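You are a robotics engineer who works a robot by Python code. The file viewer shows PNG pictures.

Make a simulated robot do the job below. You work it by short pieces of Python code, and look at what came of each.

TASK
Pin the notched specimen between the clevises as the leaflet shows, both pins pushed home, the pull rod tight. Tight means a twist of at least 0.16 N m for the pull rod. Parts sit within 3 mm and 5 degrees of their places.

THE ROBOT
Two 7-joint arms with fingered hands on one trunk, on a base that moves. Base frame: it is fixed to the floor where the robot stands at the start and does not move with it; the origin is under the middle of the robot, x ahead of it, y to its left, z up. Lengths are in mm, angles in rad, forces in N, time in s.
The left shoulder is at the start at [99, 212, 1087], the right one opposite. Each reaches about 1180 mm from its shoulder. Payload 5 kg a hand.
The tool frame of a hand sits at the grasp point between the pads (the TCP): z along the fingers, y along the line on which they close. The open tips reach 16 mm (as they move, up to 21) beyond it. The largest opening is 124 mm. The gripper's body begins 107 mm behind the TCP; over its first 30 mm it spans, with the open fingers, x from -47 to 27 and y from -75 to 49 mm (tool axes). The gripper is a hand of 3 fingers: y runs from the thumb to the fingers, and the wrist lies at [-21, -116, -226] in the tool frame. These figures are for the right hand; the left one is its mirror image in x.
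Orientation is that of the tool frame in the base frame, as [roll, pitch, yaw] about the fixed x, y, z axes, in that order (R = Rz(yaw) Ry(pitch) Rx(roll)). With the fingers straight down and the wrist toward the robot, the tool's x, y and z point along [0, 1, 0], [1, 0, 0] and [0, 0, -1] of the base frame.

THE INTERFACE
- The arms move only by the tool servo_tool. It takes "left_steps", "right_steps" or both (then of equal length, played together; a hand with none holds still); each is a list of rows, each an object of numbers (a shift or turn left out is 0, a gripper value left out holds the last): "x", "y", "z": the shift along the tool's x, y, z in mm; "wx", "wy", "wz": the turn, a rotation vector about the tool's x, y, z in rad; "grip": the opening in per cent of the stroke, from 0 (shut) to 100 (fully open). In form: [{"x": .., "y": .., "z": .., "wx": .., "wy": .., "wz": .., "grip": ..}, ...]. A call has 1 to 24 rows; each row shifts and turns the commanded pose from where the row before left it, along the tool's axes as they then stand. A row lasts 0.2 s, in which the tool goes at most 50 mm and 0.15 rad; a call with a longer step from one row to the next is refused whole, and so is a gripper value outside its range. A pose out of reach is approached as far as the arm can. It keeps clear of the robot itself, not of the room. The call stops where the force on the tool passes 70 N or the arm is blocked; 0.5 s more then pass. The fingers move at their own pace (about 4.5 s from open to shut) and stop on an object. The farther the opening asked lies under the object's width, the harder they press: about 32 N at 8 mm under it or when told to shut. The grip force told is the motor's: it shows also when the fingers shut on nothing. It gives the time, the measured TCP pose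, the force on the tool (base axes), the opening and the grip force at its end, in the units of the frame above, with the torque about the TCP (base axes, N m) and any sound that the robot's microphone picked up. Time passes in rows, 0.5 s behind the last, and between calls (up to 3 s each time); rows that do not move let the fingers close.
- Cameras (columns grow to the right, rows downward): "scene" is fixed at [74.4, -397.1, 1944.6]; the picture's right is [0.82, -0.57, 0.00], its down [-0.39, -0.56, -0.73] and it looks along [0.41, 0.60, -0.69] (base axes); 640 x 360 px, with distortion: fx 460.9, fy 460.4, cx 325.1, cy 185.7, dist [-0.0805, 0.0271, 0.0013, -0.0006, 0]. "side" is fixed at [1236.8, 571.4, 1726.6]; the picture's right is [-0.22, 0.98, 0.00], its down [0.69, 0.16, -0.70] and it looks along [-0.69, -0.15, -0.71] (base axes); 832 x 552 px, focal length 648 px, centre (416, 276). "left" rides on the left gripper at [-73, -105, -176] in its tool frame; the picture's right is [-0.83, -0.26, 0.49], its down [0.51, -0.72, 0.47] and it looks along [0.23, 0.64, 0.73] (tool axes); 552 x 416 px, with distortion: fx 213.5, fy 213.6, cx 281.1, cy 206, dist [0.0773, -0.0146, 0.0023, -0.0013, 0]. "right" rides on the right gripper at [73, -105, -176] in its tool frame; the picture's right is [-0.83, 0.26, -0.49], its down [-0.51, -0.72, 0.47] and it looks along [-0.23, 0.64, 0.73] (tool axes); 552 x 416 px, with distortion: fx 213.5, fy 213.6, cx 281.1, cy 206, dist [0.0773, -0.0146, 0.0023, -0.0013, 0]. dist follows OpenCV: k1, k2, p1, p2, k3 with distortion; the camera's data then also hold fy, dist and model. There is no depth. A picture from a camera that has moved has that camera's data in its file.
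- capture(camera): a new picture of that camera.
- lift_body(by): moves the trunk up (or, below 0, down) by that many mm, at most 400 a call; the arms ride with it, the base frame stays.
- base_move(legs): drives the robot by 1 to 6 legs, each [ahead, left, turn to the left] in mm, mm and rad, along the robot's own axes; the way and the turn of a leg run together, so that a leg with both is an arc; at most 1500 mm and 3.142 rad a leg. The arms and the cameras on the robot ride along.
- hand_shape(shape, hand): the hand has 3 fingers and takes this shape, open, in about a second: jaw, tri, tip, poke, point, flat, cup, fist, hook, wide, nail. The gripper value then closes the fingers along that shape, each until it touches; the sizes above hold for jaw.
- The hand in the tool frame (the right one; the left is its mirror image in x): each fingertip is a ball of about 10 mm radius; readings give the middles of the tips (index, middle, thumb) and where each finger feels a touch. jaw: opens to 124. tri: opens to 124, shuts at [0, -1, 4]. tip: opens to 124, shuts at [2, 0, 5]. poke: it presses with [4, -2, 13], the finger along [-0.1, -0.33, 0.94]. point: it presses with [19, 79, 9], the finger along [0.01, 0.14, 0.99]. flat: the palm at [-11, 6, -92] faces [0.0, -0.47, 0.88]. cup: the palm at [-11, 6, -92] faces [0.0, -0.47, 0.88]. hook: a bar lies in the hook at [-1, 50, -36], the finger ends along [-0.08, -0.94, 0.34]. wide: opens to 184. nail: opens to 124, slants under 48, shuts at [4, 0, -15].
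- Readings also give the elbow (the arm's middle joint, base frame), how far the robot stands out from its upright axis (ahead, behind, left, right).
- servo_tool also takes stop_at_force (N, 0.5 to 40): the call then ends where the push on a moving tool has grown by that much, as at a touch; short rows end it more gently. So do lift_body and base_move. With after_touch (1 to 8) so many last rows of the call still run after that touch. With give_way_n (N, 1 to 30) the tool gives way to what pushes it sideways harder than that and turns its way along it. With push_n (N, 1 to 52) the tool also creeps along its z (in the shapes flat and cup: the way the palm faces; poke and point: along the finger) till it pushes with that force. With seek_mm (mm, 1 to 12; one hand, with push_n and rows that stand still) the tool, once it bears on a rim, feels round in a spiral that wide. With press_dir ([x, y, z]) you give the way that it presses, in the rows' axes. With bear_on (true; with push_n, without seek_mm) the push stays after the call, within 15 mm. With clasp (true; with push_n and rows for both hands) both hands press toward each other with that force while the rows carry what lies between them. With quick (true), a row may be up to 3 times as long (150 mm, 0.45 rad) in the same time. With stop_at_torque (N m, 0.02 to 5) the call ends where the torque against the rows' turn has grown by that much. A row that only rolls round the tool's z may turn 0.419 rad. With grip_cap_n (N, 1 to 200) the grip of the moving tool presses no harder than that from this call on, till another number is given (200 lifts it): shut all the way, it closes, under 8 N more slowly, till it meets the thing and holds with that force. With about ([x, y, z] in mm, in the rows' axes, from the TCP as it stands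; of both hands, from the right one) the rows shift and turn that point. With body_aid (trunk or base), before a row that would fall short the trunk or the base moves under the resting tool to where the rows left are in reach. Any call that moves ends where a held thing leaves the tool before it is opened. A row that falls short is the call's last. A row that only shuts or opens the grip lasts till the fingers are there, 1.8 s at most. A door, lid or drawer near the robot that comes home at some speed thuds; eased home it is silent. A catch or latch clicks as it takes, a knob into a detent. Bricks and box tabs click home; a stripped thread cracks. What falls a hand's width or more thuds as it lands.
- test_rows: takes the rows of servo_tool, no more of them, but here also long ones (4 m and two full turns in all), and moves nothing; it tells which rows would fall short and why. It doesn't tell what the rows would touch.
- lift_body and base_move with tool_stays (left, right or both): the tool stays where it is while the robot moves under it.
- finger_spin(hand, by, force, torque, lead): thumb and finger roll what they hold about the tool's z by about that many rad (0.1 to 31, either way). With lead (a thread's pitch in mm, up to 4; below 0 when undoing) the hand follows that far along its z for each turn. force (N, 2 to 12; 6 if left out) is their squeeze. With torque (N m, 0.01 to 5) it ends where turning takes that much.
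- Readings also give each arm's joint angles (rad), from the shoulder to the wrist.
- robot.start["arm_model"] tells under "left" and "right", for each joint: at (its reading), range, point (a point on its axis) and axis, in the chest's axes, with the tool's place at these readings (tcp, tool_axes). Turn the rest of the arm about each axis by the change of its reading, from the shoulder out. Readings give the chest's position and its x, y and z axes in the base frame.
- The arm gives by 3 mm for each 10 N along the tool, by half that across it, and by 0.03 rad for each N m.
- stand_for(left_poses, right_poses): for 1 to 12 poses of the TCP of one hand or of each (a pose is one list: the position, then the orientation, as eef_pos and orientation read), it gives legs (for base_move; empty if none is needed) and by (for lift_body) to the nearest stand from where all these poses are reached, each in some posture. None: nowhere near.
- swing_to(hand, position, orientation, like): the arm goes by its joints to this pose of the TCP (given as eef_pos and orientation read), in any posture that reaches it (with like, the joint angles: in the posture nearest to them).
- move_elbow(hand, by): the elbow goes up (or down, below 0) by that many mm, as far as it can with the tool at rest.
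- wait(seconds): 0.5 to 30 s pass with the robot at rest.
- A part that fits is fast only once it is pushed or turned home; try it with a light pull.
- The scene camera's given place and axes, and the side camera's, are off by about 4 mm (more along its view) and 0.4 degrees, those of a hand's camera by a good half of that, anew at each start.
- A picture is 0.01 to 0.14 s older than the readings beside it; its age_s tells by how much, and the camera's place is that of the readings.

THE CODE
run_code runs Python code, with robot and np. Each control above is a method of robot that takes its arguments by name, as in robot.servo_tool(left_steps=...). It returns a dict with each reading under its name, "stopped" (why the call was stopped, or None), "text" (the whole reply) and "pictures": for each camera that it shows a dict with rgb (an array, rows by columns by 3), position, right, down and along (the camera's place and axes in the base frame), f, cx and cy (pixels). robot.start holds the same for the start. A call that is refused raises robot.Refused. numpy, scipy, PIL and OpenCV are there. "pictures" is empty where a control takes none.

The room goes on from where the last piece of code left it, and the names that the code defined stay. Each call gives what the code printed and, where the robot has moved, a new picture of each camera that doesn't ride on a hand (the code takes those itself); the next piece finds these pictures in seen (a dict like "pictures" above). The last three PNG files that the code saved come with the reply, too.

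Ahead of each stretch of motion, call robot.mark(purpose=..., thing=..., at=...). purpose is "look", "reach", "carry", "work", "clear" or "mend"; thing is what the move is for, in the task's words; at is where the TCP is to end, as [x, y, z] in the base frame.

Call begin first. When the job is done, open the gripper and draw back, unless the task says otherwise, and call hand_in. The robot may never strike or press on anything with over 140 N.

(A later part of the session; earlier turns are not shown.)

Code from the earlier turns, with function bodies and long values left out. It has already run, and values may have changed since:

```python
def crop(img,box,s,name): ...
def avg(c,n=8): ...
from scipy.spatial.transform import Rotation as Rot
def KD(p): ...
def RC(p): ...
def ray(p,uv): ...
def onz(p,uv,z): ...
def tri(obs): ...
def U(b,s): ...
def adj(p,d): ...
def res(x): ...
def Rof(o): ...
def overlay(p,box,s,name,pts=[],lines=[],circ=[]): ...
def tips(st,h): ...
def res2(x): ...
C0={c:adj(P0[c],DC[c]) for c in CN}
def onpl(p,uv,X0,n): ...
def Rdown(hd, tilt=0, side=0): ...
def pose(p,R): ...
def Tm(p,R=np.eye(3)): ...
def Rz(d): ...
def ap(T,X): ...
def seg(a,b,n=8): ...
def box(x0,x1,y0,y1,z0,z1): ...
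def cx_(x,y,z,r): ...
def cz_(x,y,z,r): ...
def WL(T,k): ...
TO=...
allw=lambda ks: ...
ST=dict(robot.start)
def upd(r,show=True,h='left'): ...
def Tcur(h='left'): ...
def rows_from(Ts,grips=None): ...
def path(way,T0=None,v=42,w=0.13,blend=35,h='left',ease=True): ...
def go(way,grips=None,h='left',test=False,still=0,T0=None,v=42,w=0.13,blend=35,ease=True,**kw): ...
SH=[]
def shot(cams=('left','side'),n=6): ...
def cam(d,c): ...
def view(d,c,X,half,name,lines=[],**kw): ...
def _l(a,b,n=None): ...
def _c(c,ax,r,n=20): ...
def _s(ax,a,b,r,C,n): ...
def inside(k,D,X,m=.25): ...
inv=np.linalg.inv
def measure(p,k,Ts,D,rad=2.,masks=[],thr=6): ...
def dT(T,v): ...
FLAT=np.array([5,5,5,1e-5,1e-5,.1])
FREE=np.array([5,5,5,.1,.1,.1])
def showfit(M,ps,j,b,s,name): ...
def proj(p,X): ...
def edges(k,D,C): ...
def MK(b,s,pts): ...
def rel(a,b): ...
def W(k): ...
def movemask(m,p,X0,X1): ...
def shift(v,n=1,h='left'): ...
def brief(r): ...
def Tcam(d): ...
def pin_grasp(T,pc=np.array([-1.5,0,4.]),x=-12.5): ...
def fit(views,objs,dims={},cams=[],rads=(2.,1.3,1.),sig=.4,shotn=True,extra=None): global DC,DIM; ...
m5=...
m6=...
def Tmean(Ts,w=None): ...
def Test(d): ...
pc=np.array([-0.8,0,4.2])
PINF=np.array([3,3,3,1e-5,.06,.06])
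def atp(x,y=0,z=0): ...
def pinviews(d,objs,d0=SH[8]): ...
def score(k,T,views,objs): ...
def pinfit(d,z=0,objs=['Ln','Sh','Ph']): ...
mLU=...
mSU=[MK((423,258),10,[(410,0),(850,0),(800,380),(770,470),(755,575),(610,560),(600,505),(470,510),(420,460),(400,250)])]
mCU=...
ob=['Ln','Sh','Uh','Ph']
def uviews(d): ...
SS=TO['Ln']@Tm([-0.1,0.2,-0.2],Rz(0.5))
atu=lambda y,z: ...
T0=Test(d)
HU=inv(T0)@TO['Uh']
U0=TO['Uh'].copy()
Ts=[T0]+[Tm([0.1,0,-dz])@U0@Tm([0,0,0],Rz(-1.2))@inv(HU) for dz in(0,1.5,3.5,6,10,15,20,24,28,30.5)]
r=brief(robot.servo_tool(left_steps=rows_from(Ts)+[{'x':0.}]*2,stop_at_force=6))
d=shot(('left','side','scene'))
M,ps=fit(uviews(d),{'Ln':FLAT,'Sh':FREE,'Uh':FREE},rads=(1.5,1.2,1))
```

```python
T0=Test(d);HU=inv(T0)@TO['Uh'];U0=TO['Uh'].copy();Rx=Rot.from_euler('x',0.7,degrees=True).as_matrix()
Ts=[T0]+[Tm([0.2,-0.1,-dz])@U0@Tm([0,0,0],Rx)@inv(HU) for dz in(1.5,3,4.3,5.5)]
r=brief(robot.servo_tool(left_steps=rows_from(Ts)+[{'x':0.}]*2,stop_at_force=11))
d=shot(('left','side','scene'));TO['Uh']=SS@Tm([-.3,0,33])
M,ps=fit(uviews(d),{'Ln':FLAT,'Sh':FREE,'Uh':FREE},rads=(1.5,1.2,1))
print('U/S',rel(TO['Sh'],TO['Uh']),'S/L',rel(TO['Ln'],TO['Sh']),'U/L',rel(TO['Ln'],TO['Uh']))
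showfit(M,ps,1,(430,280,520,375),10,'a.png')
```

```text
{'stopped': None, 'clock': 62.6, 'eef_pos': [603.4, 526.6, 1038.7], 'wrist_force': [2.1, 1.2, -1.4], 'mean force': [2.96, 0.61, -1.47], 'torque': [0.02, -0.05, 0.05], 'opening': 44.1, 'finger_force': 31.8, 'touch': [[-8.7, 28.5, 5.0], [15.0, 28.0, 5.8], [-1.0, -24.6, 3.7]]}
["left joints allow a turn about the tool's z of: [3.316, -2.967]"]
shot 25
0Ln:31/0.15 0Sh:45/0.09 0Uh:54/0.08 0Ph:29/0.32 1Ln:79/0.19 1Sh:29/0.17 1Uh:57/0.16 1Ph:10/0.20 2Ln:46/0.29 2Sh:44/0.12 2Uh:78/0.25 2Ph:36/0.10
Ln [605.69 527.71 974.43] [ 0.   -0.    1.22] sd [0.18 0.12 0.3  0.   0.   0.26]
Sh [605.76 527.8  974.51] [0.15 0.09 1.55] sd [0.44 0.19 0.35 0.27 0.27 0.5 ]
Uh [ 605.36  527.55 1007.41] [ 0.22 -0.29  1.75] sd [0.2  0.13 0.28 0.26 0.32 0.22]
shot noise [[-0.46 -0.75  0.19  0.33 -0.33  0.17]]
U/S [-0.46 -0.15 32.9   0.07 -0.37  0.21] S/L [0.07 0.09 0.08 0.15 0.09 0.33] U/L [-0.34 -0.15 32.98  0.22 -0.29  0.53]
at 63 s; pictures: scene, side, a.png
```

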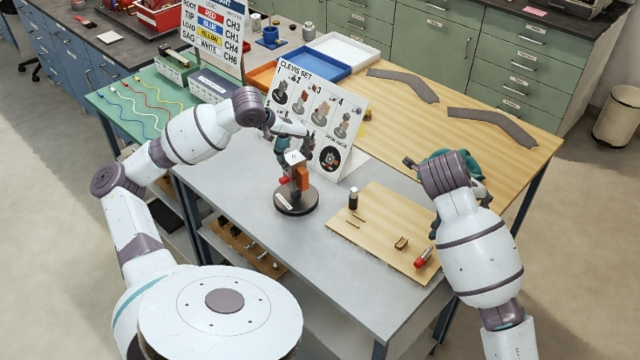

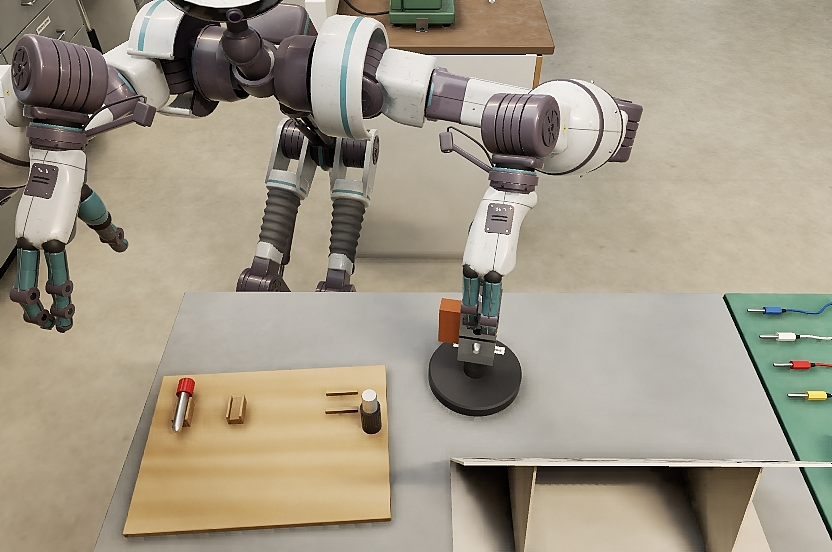

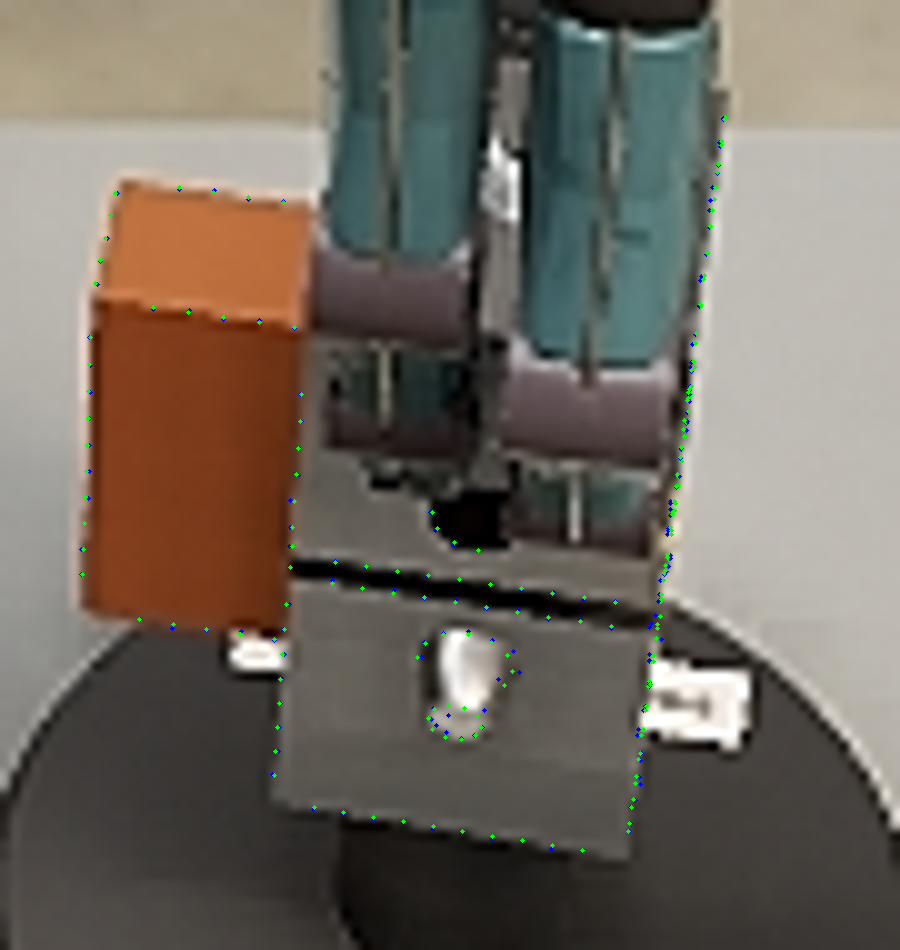

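```python
T0=Test(d)
up=Tm(T0[:3,3]+[5,-40,75],Rdown(-8,0,4))
robot.mark(purpose='clear',thing='upper clevis',at=up[:3,3].tolist())
rows=shift([0.6,0,-0.4])+[{'grip':72/1.24}]+rows_from(path([Tm(T0[:3,3]+[2,0,45],T0[:3,:3]),up],T0=T0,v=35))
r=brief(robot.servo_tool(left_steps=rows))
r=brief(robot.hand_shape(shape='tip',hand='left'))
d=shot(('left','side','scene'))
M,ps=fit([(d['left'],'left',ob,m5),(d['side'],'side',ob),(d['scene'],'scene',ob)],{'Ln':FLAT,'Sh':FREE,'Uh':FREE},rads=(1.5,1.2,1))
print('U/S',rel(TO['Sh'],TO['Uh']),'S/L',rel(TO['Ln'],TO['Sh']),'U/L',rel(TO['Ln'],TO['Uh']))
G=pin_grasp(TO['P2'],pc,-13.5); pre=Tm(G[:3,3]+[-6,-1,34],G[:3,:3])
way=[Tm(G[:3,3]+[-25,60,75],Rdown(-68,0,27)),pre]
T0=Test(d)
go(way+[G],{0:46},T0=T0,test=True)
```

```text
{'stopped': None, 'clock': 65.9, 'eef_pos': [608.4, 484.7, 1110.8], 'wrist_force': [-0.7, 0.1, -0.3], 'torque': [-0.03, -0.01, 0.01], 'opening': 72.0, 'finger_force': 0.0}
["left joints allow a turn about the tool's z of: [3.142, -2.793]"]
{'stopped': None, 'clock': 66.8, 'eef_pos': [608.5, 486.3, 1111.6], 'wrist_force': [-0.3, 0.4, 0.5], 'torque': [0.03, 0.0, -0.01], 'opening': 121.0, 'finger_force': 0.0}
shot 26
0Ln:28/0.19 0Sh:45/0.10 0Uh:51/0.13 0Ph:25/0.39 1Ln:78/0.18 1Sh:29/0.19 1Uh:103/0.11 1Ph:9/0.10 2Ln:45/0.23 2Sh:45/0.19 2Uh:96/0.21 2Ph:35/0.10
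Ln [605.85 527.66 974.57] [ 0.   -0.    1.31] sd [0.2  0.13 0.31 0.   0.   0.27]
Sh [606.04 527.84 974.66] [0.05 0.03 1.66] sd [0.51 0.22 0.38 0.32 0.3  0.57]
Uh [ 605.7   527.58 1007.65] [ 0.24 -0.49  1.72] sd [0.2  0.13 0.21 0.25 0.32 0.22]
shot noise [[ 0.79  0.98 -0.33 -0.78  0.61  0.02]]
U/S [-0.36 -0.23 32.99  0.19 -0.52  0.06] S/L [0.19 0.17 0.09 0.05 0.03 0.35] U/L [-0.15 -0.09 33.08  0.24 -0.49  0.4 ]
14 every row is in reach
left fingertips at the last pose, as now bent (base frame): [[763.0, 29.0, 890.0], [729.0, 95.0, 944.0], [725.0, 165.0, 892.0]]
at 67 s; pictures: scene, side
```

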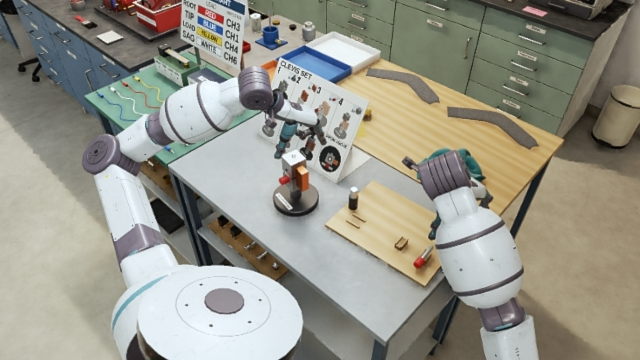

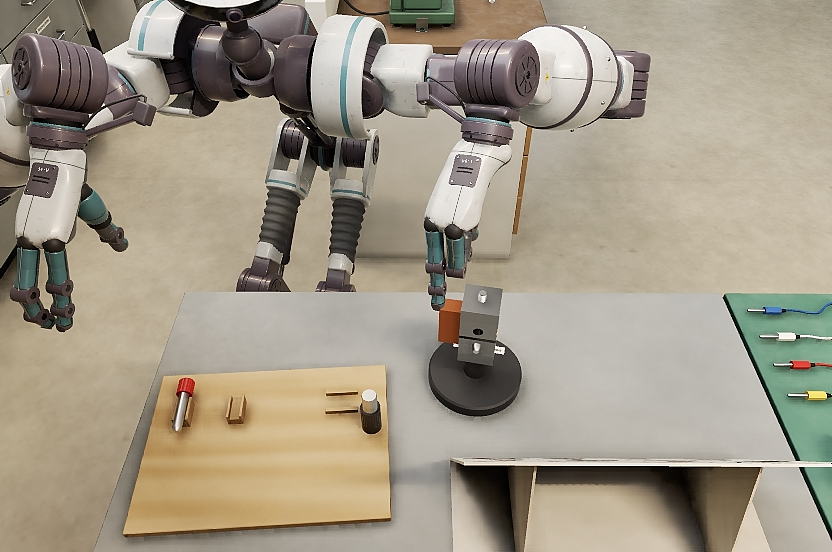

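```python
robot.mark(purpose='reach',thing='second pin',at=G[:3,3].tolist())
go(way,{0:46},T0=T0,still=1)
d=shot(('left','side'));print(rel(pre,Test(d)))
TO['P2n']=TO['P2'].copy()
M,ps=fit([(d['left'],'left',['P2n'],m6)],{'P2n':np.array([1,1,1,1e-5,1e-5,1e-3])},shotn=False,rads=(2,1.3,1));print(rel(TO['P2'],TO['P2n']))
view(d,'left',G[:3,3],60,'a.png',lines=allw(['P2']))
view(d,'side',G[:3,3],80,'b.png',circ=[(t,7) for t in tips(ST,'left')])
```

```text
clock: 70.1
left_eef_pos: [737.2, 95.7, 928.6]
left_orientation: [-3.14, -0.519, 0.281]
left_wrist_force: [0.0, -1.0, 0.9]
left_torque: [0.01, 0.0, 0.01]
left_opening: 44.9
left_finger_force: 0.2
left_shape: tip
left_fingertips: [[-1.0, 33.2, 4.5], [13.2, -3.9, -57.1], [0.0, -33.9, 3.1]]
left_joint angles: [-0.208, 2.396, 0.782, 2.103, 1.292, -0.436, 0.086]
left_elbow: [388.9, 518.7, 1314.2]
left joints allow a turn about the tool's z of: [0.0, -1.92]
chest position: [83.9, 1.0, 1097.6]
shot 27
[-1.2  -2.25  0.66  0.23 -0.26 -0.13]
0P2n:46/0.19
P2n [758.22  98.84 892.21] [ 0.  -0.  15.9] sd [0.6  0.42 0.58 0.   0.   0.06]
[ 0.03 -0.22  0.26  0.   -0.   -0.  ]
a.png left (242, 205, 362, 301) 10
b.png side (105, 321, 265, 449) 8
at 70 s; pictures: scene, side, a.png, b.png
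```

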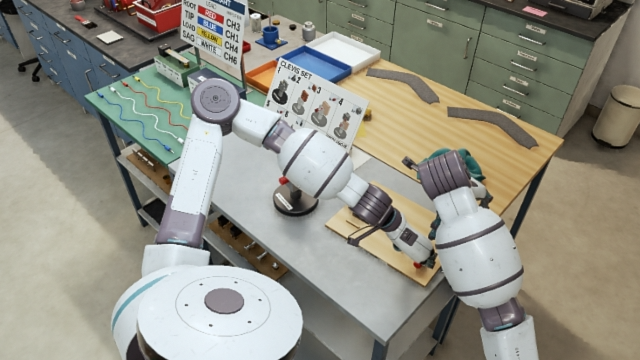

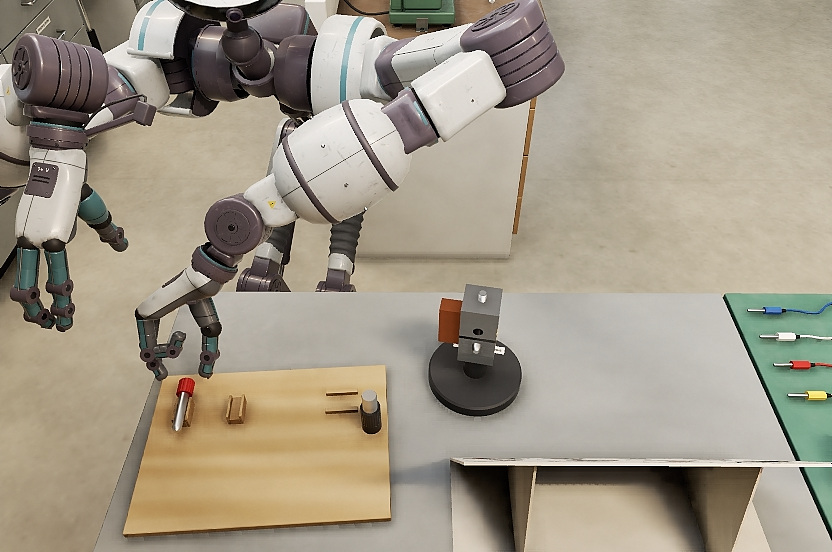

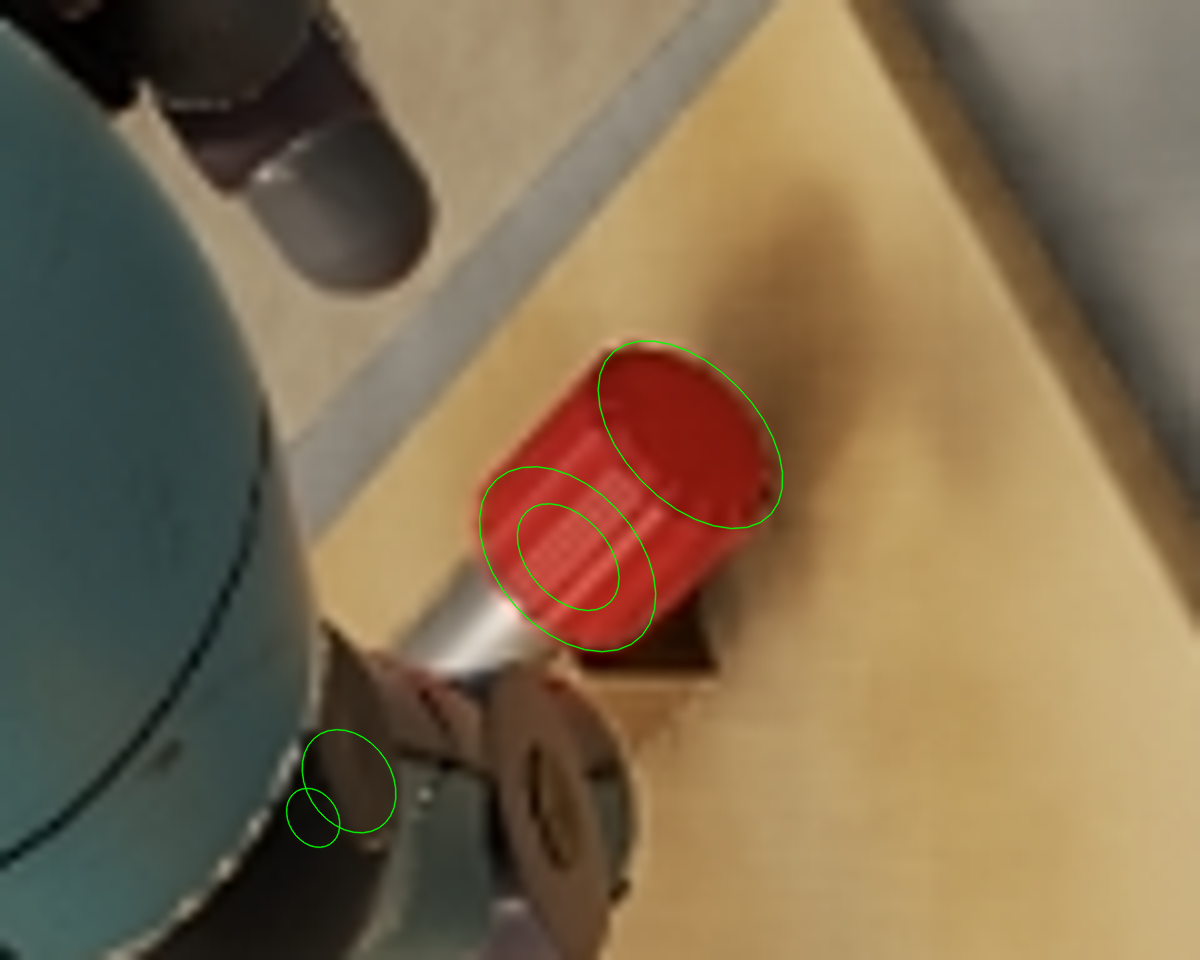

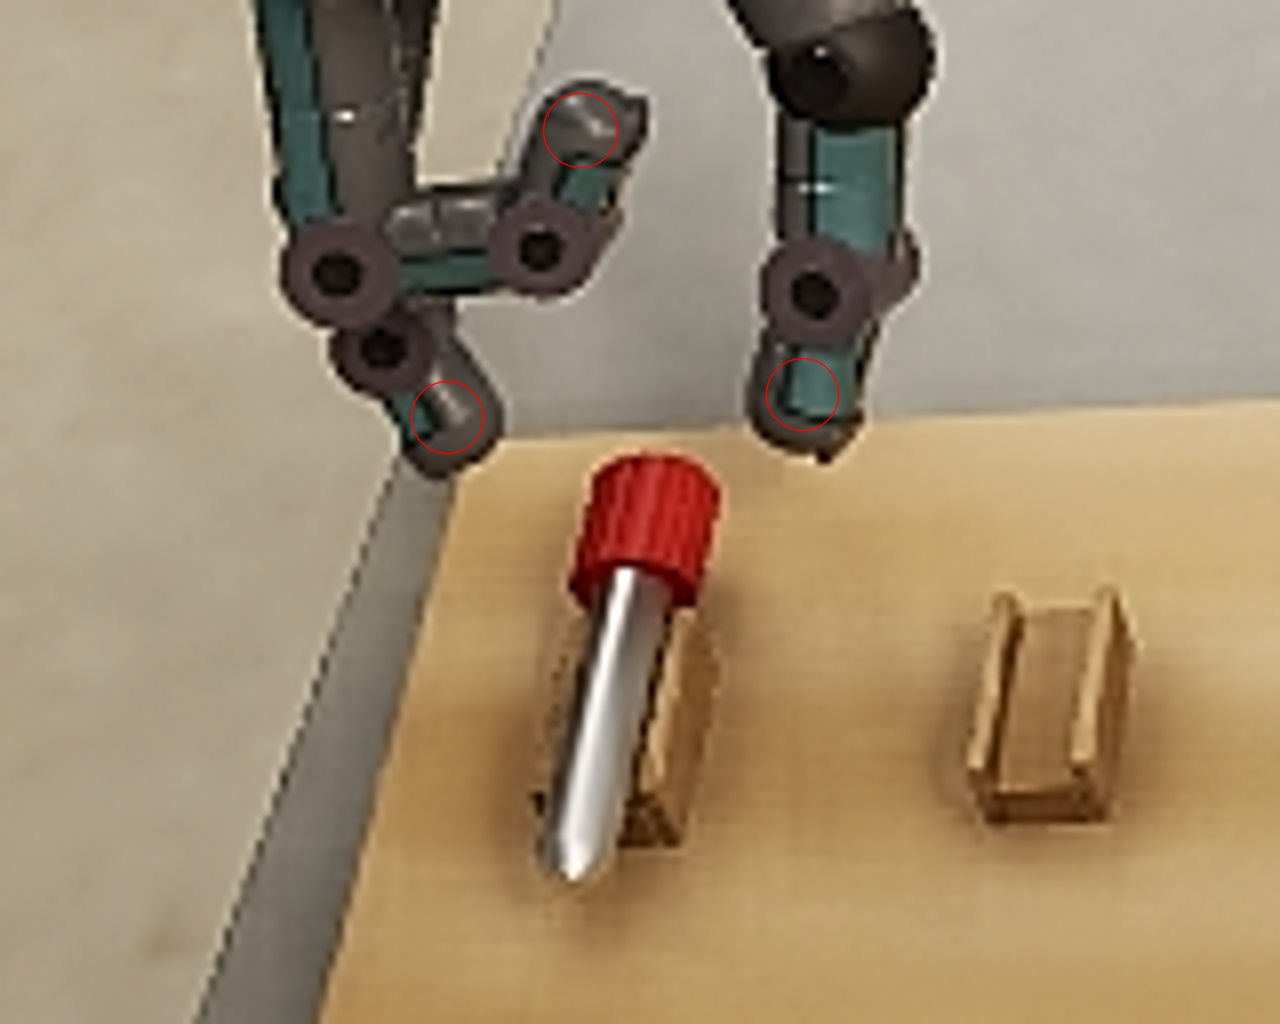

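```python
T0=Tmean([Test(d),pre],[4,1])
robot.mark(purpose='reach',thing='second pin',at=G[:3,3].tolist())
rows=rows_from(path([G],T0=T0,v=20),{0:36})+[{'grip':0.}]
r=brief(robot.servo_tool(left_steps=rows))
d=shot(('left','side'));print(rel(G,Test(d)),ST['left_fingertips'])
view(d,'left',G[:3,3],60,'a.png',lines=allw(['P2']))
view(d,'side',G[:3,3],60,'b.png',lines=allw(['P2']))
```

```text
{'stopped': None, 'clock': 73.1, 'eef_pos': [743.9, 92.3, 895.1], 'wrist_force': [-1.0, 0.3, 0.5], 'torque': [0.01, -0.02, 0.11], 'opening': 17.0, 'finger_force': 32.1, 'touch': [[-2.4, 8.3, 4.3], None, [2.2, -15.6, 3.6]]}
["left joints allow a turn about the tool's z of: [0.0, -1.92]"]
shot 28
[-1.34  2.73  0.08 -0.02  0.29  0.21] [[-3.1, 13.6, 5.6], [13.3, -4.7, -64.7], [1.9, -21.9, 3.7]]
a.png left (221, 205, 341, 301) 10
b.png side (125, 337, 245, 433) 10
at 73 s; pictures: scene, side, a.png, b.png
```

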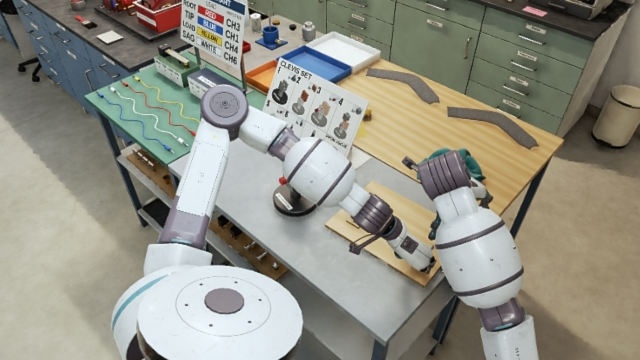

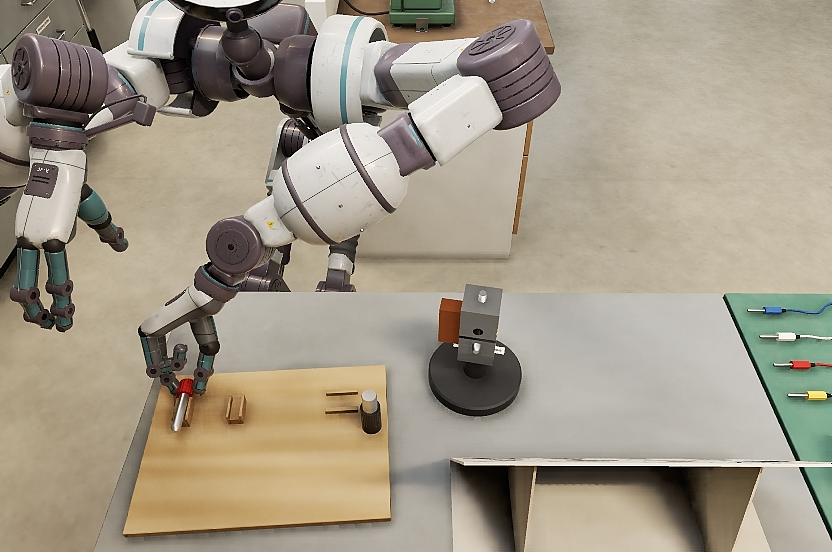

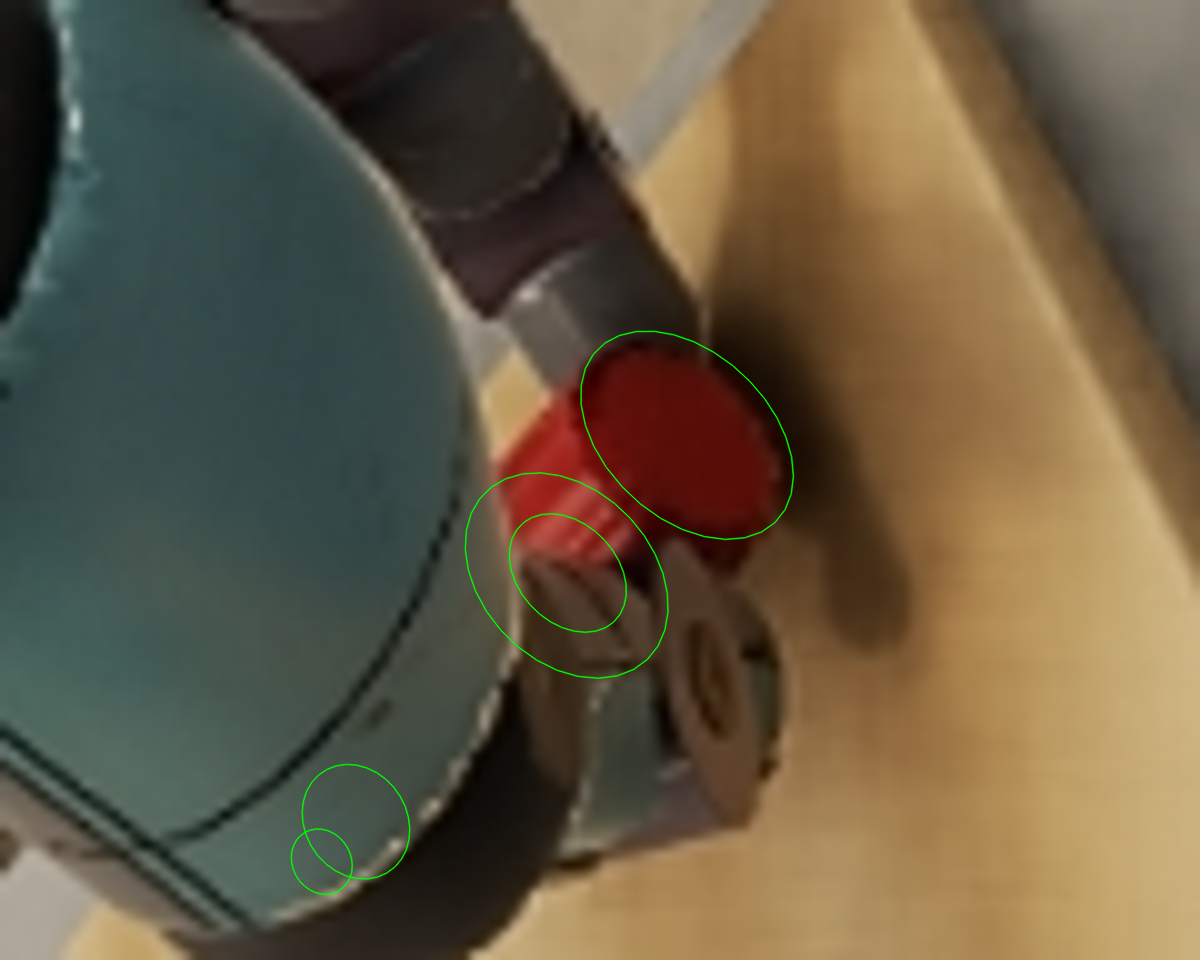

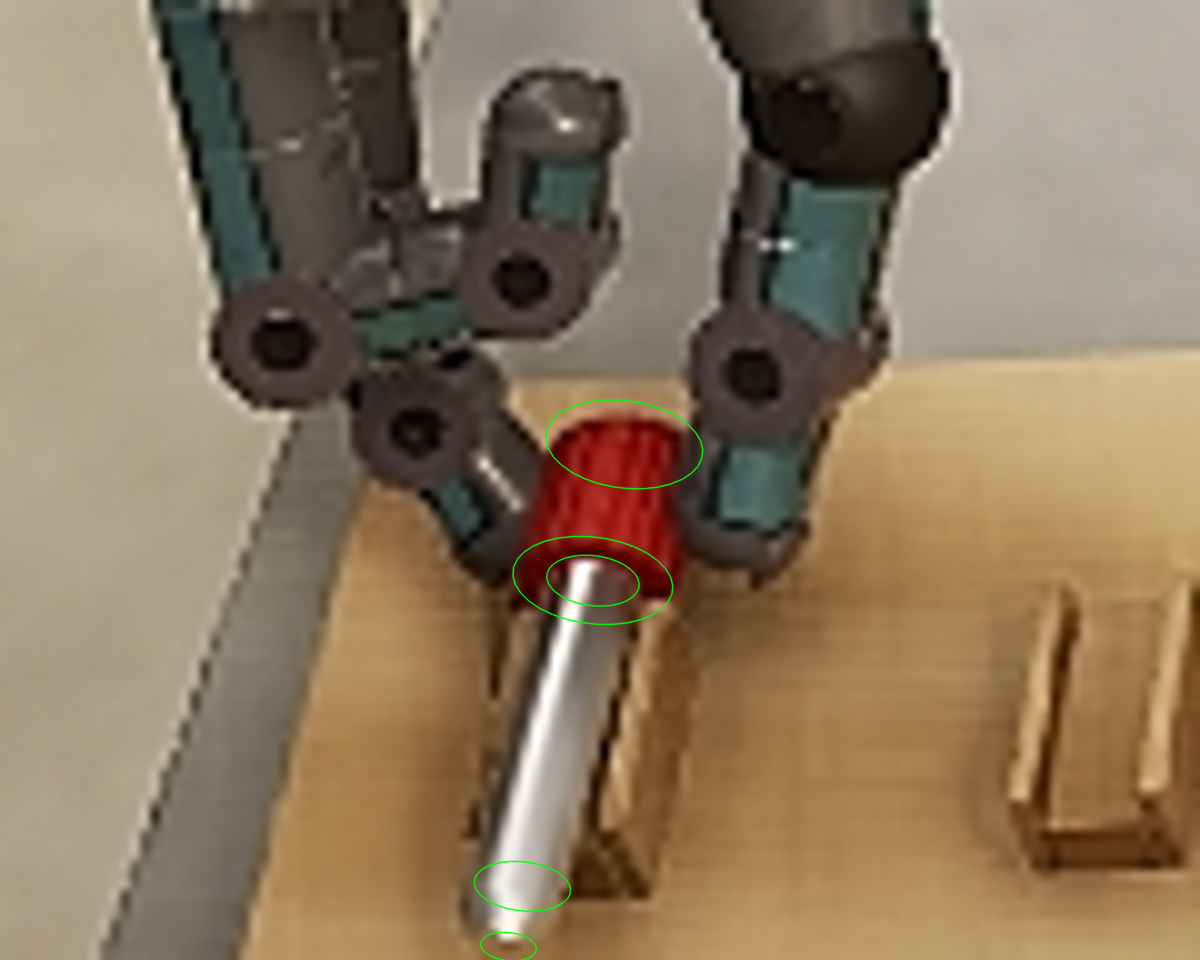

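```python
T0=Test(d);HP=inv(T0)@TO['P2'];UU=TO['Ln']@Tm([-0.2,0,33],Rz(0.3))
atq=lambda x,y=0,z=0:UU@Tm([x,y,z])@inv(HP)
pre=atq(-106)
way=[Tm(T0[:3,3]+[-5,0,42],T0[:3,:3]),Tm(T0[:3,3]+[-70,75,75],Rdown(-78,0,30)),atq(-145,-15,3),pre]
go(way,T0=T0,test=True)
robot.mark(purpose='carry',thing='second pin',at=atq(-27)[:3,3].tolist())
go(way,T0=T0,v=38,blend=45,still=3)
```

```text
17 every row is in reach
left fingertips at the last pose, as now bent (base frame): [[486.0, 510.0, 1004.0], [464.0, 528.0, 1073.0], [489.0, 546.0, 1009.0]]
clock: 77.5
left_eef_pos: [486.0, 525.0, 1011.8]
left_orientation: [-3.138, -0.523, 0.025]
left_wrist_force: [-0.4, 0.2, -1.0]
left_mean force: [0.14, 0.09, -0.75]
left_torque: [0.01, 0.06, 0.02]
left_opening: 16.2
left_finger_force: 31.9
left_shape: tip
left_fingertips: [[-2.8, 15.2, 4.5], [12.0, -2.9, -70.6], [-1.0, -22.1, 2.9]]
left_touch: [[-3.5, 8.9, 5.1], -, [-1.2, -15.0, 3.5]]
left_joint angles: [0.307, 1.145, 1.014, 2.072, 2.007, -1.67, -1.306]
left_elbow: [62.9, 660.0, 916.1]
left joints allow a turn about the tool's z of: [1.222, -1.745]
chest position: [84.3, 0.7, 1097.1]
at 78 s; pictures: scene, side
```

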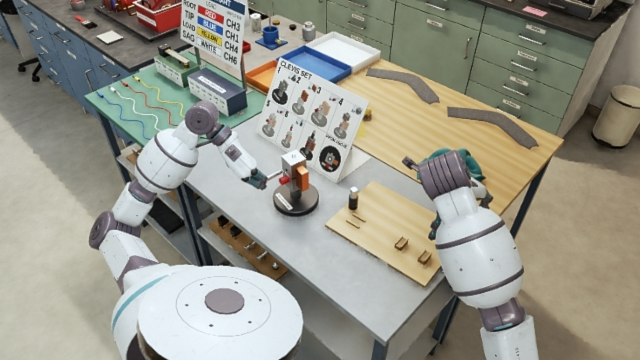

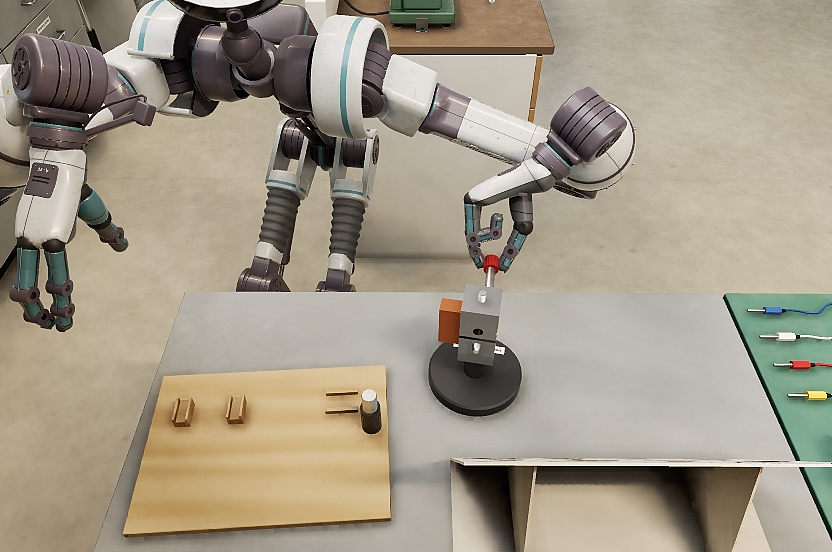

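```python
d=shot(('left','side','scene'));print(rel(pre,Test(d)))
TO['Pq']=Test(d)@HP
X=ap(TO['Pq'],[40,0,0])
view(d,'left',X,100,'a.png',lines=allw(['Pq','Uh']))
view(d,'side',X,40,'b.png',lines=allw(['Pq']))
view(d,'scene',X,30,'c.png',lines=allw(['Pq']))
```

```text
shot 29
[ 1.96 -3.54  1.15  0.07 -0.36 -0.1 ]
a.png left (161, 200, 361, 360) 6
b.png side (447, 255, 527, 319) 15
c.png scene (246, 150, 306, 198) 20
at 78 s; pictures: a.png, b.png, c.png
```

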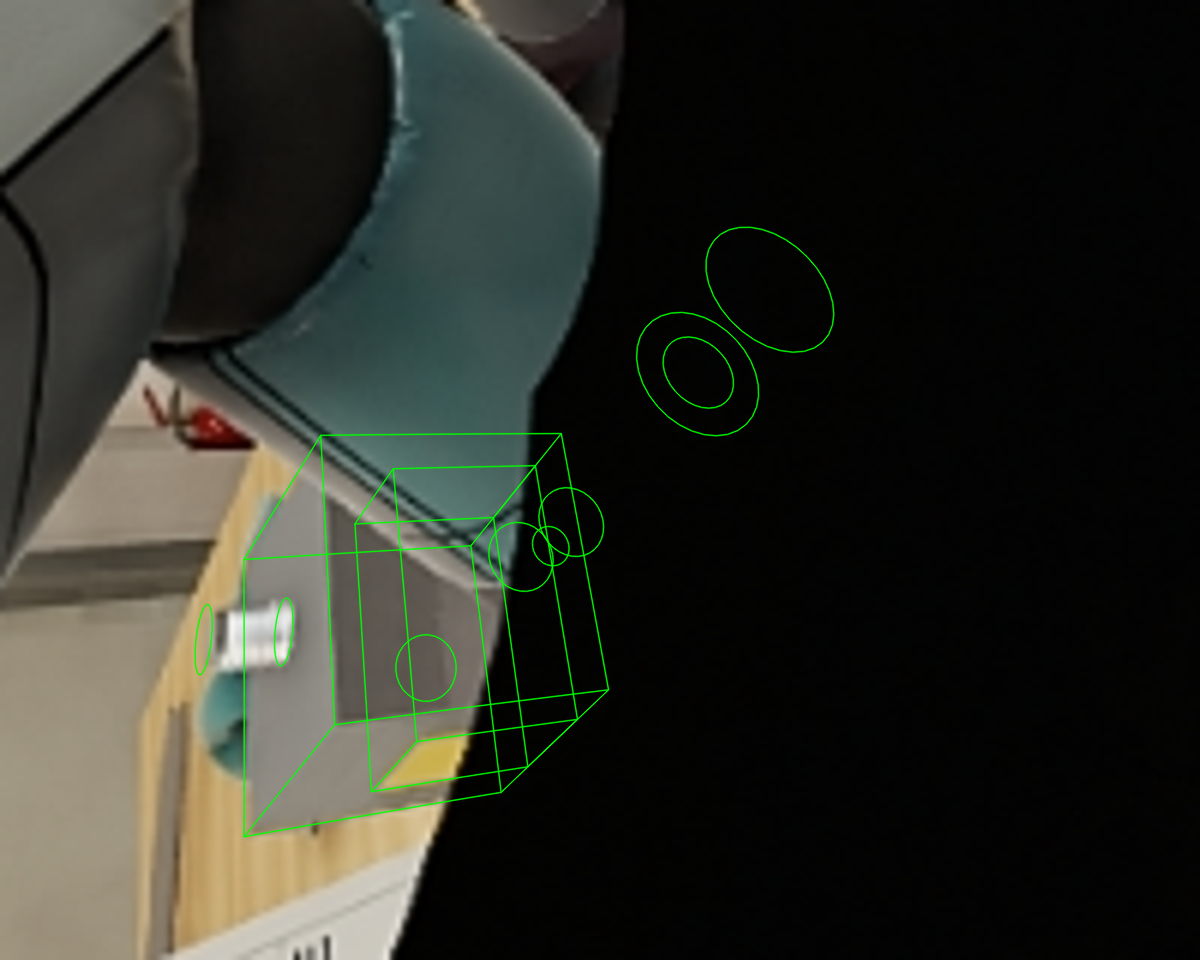

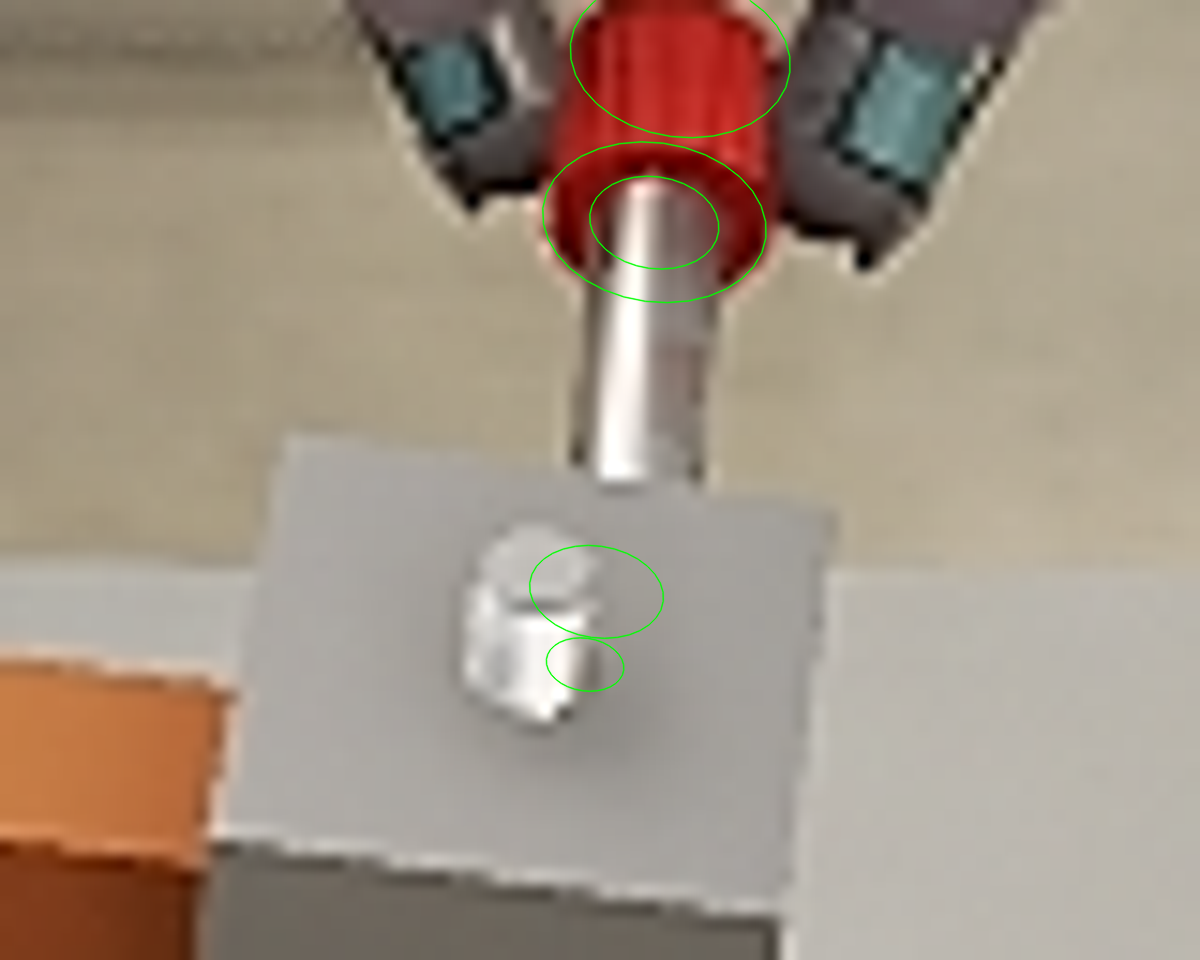

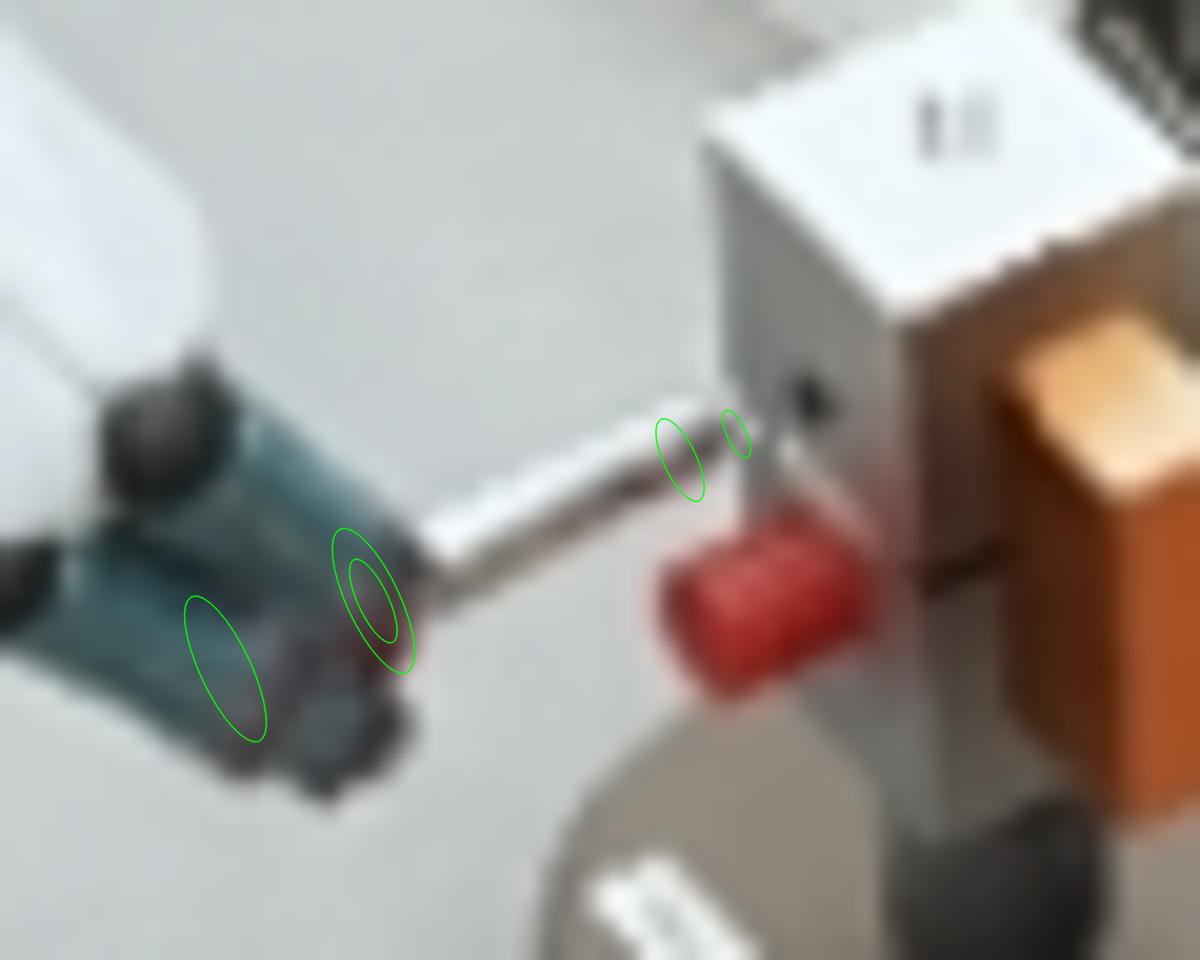

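```python
ob2=['Ln','Sh','Uh','Ph','Pq']
def pin2fit(d,init,pr=np.array([.8,2,1.,1e-5,.04,.06])):
    TO['Pq']=init
    M,ps=fit(pinviews(d,ob2)[1:],{'Pq':pr,'Uh':FREE*.2},rads=(1.2,1,1))
    print('pin',rel(UU,TO['Pq']),'tip',ap(inv(UU)@TO['Pq'],[64,0,0]),'U',rel(UU,TO['Uh']),'inhand',rel(Test(d)@HP,TO['Pq']))
    showfit(M,ps,0,(460,250,520,310),16,'b.png');showfit(M,ps,1,(255,158,300,193),24,'c.png')
pin2fit(d,Test(d)@HP@Tm([0,.4,-.3],Rz(3.5)))
```

```text
0Ln:78/0.20 0Sh:30/0.15 0Uh:101/0.12 0Ph:10/0.15 0Pq:40/0.22 1Ln:44/0.20 1Sh:45/0.20 1Uh:98/0.20 1Ph:35/0.10 1Pq:26/0.08
Pq [ 501.74  528.78 1007.01] [0.03 0.62 4.54] sd [0.55 0.24 0.58 0.   1.29 0.66]
Uh [ 605.57  527.53 1007.52] [ 0.17 -0.48  1.68] sd [0.26 0.14 0.25 0.3  0.39 0.28]
pin [-103.83    4.05   -0.56    0.01    0.62    2.93] tip [-39.92   7.32  -1.25] U [-0.08 -0.13 -0.05  0.17 -0.48  0.07] inhand [-0.09  0.48 -0.46 -0.01  0.26  2.81]
at 78 s; pictures: b.png, c.png
```

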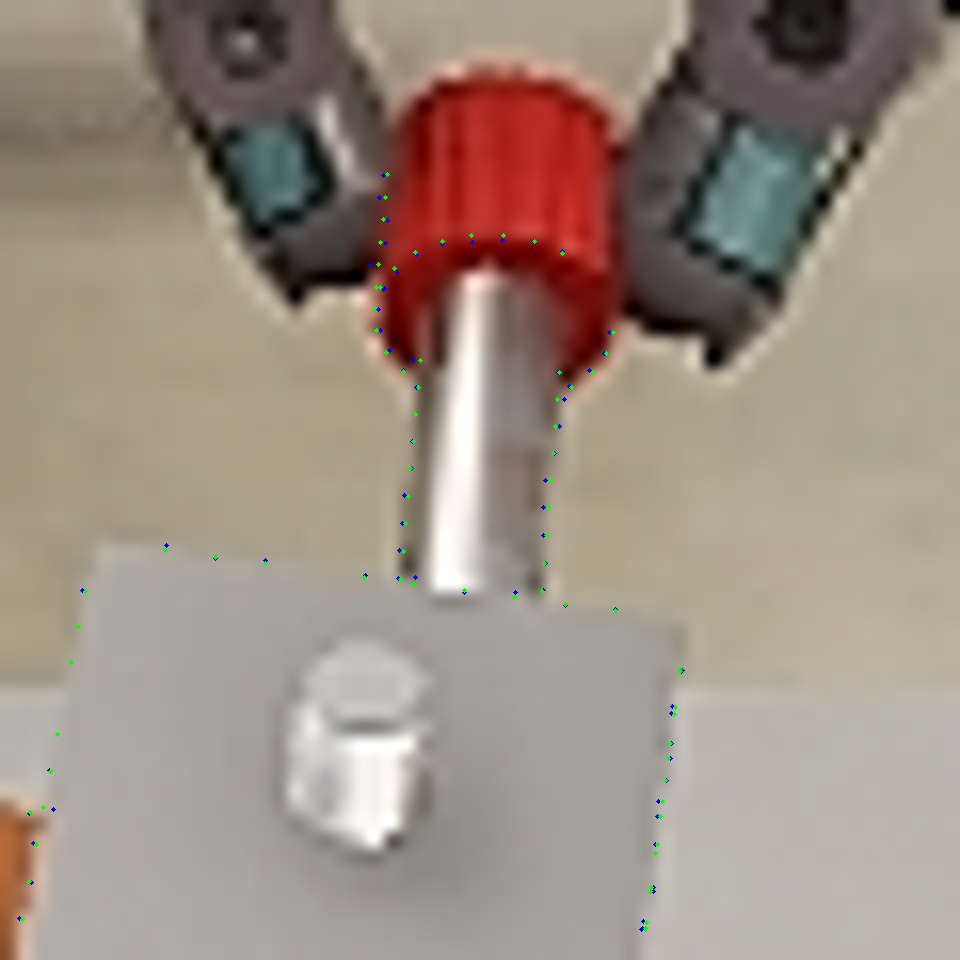

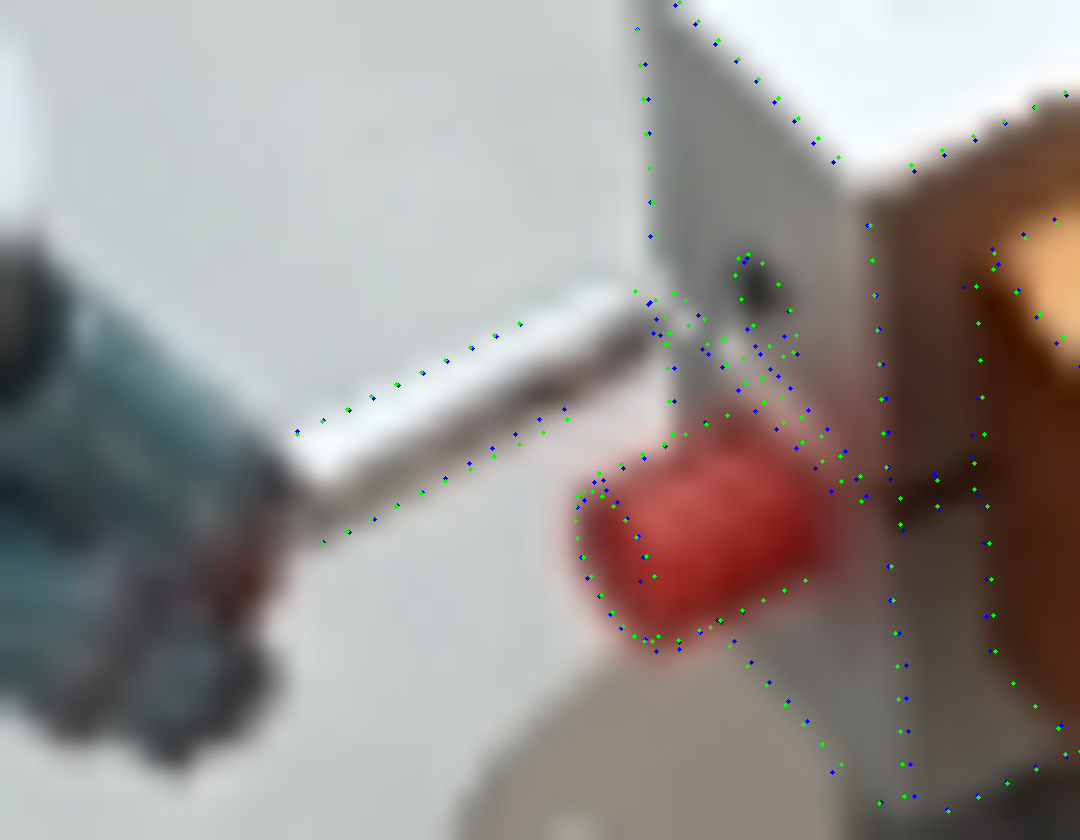

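```python
T0=Test(d);HP=inv(T0)@TO['Pq']
robot.mark(purpose='carry',thing='second pin',at=atq(-27)[:3,3].tolist())
Ts=[T0,Tmean([T0,atq(-101)]),atq(-101),atq(-98),atq(-95)]
r=brief(robot.servo_tool(left_steps=rows_from(Ts)+[{'x':0.}]*2))
d=shot(('left','side','scene'));print(rel(UU,Test(d)@HP))
pin2fit(d,Test(d)@HP)
```

```text
{'stopped': None, 'clock': 78.9, 'eef_pos': [495.0, 520.7, 1011.6], 'wrist_force': [0.1, -1.4, -0.8], 'mean force': [0.08, 0.13, -0.92], 'torque': [0.01, 0.04, -0.02], 'opening': 16.4, 'finger_force': 32.2, 'touch': [[-2.6, 9.8, 4.8], None, [-0.1, -15.0, 2.8]]}
["left joints allow a turn about the tool's z of: [1.222, -1.745]"]
shot 30
[-94.97  -1.1    1.1    0.03  -0.09   0.02]
0Ln:78/0.20 0Sh:30/0.20 0Uh:103/0.12 0Ph:10/0.15 0Pq:36/0.15 1Ln:40/0.20 1Sh:45/0.20 1Uh:92/0.20 1Ph:34/0.10 1Pq:27/0.11
Pq [ 511.05  523.99 1008.33] [ 0.04 -0.2   0.62] sd [0.54 0.21 0.57 0.   1.23 0.66]
Uh [ 605.64  527.53 1007.56] [ 0.17 -0.5   1.65] sd [0.27 0.14 0.26 0.3  0.39 0.28]
pin [-94.66  -1.01   0.76   0.03  -0.2   -0.99] tip [-30.67  -2.11   0.99] U [-0.01 -0.13 -0.01  0.17 -0.5   0.04] inhand [ 0.3   0.09 -0.34 -0.   -0.12 -1.01]
at 79 s; pictures: scene, side, b.png, c.png
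```

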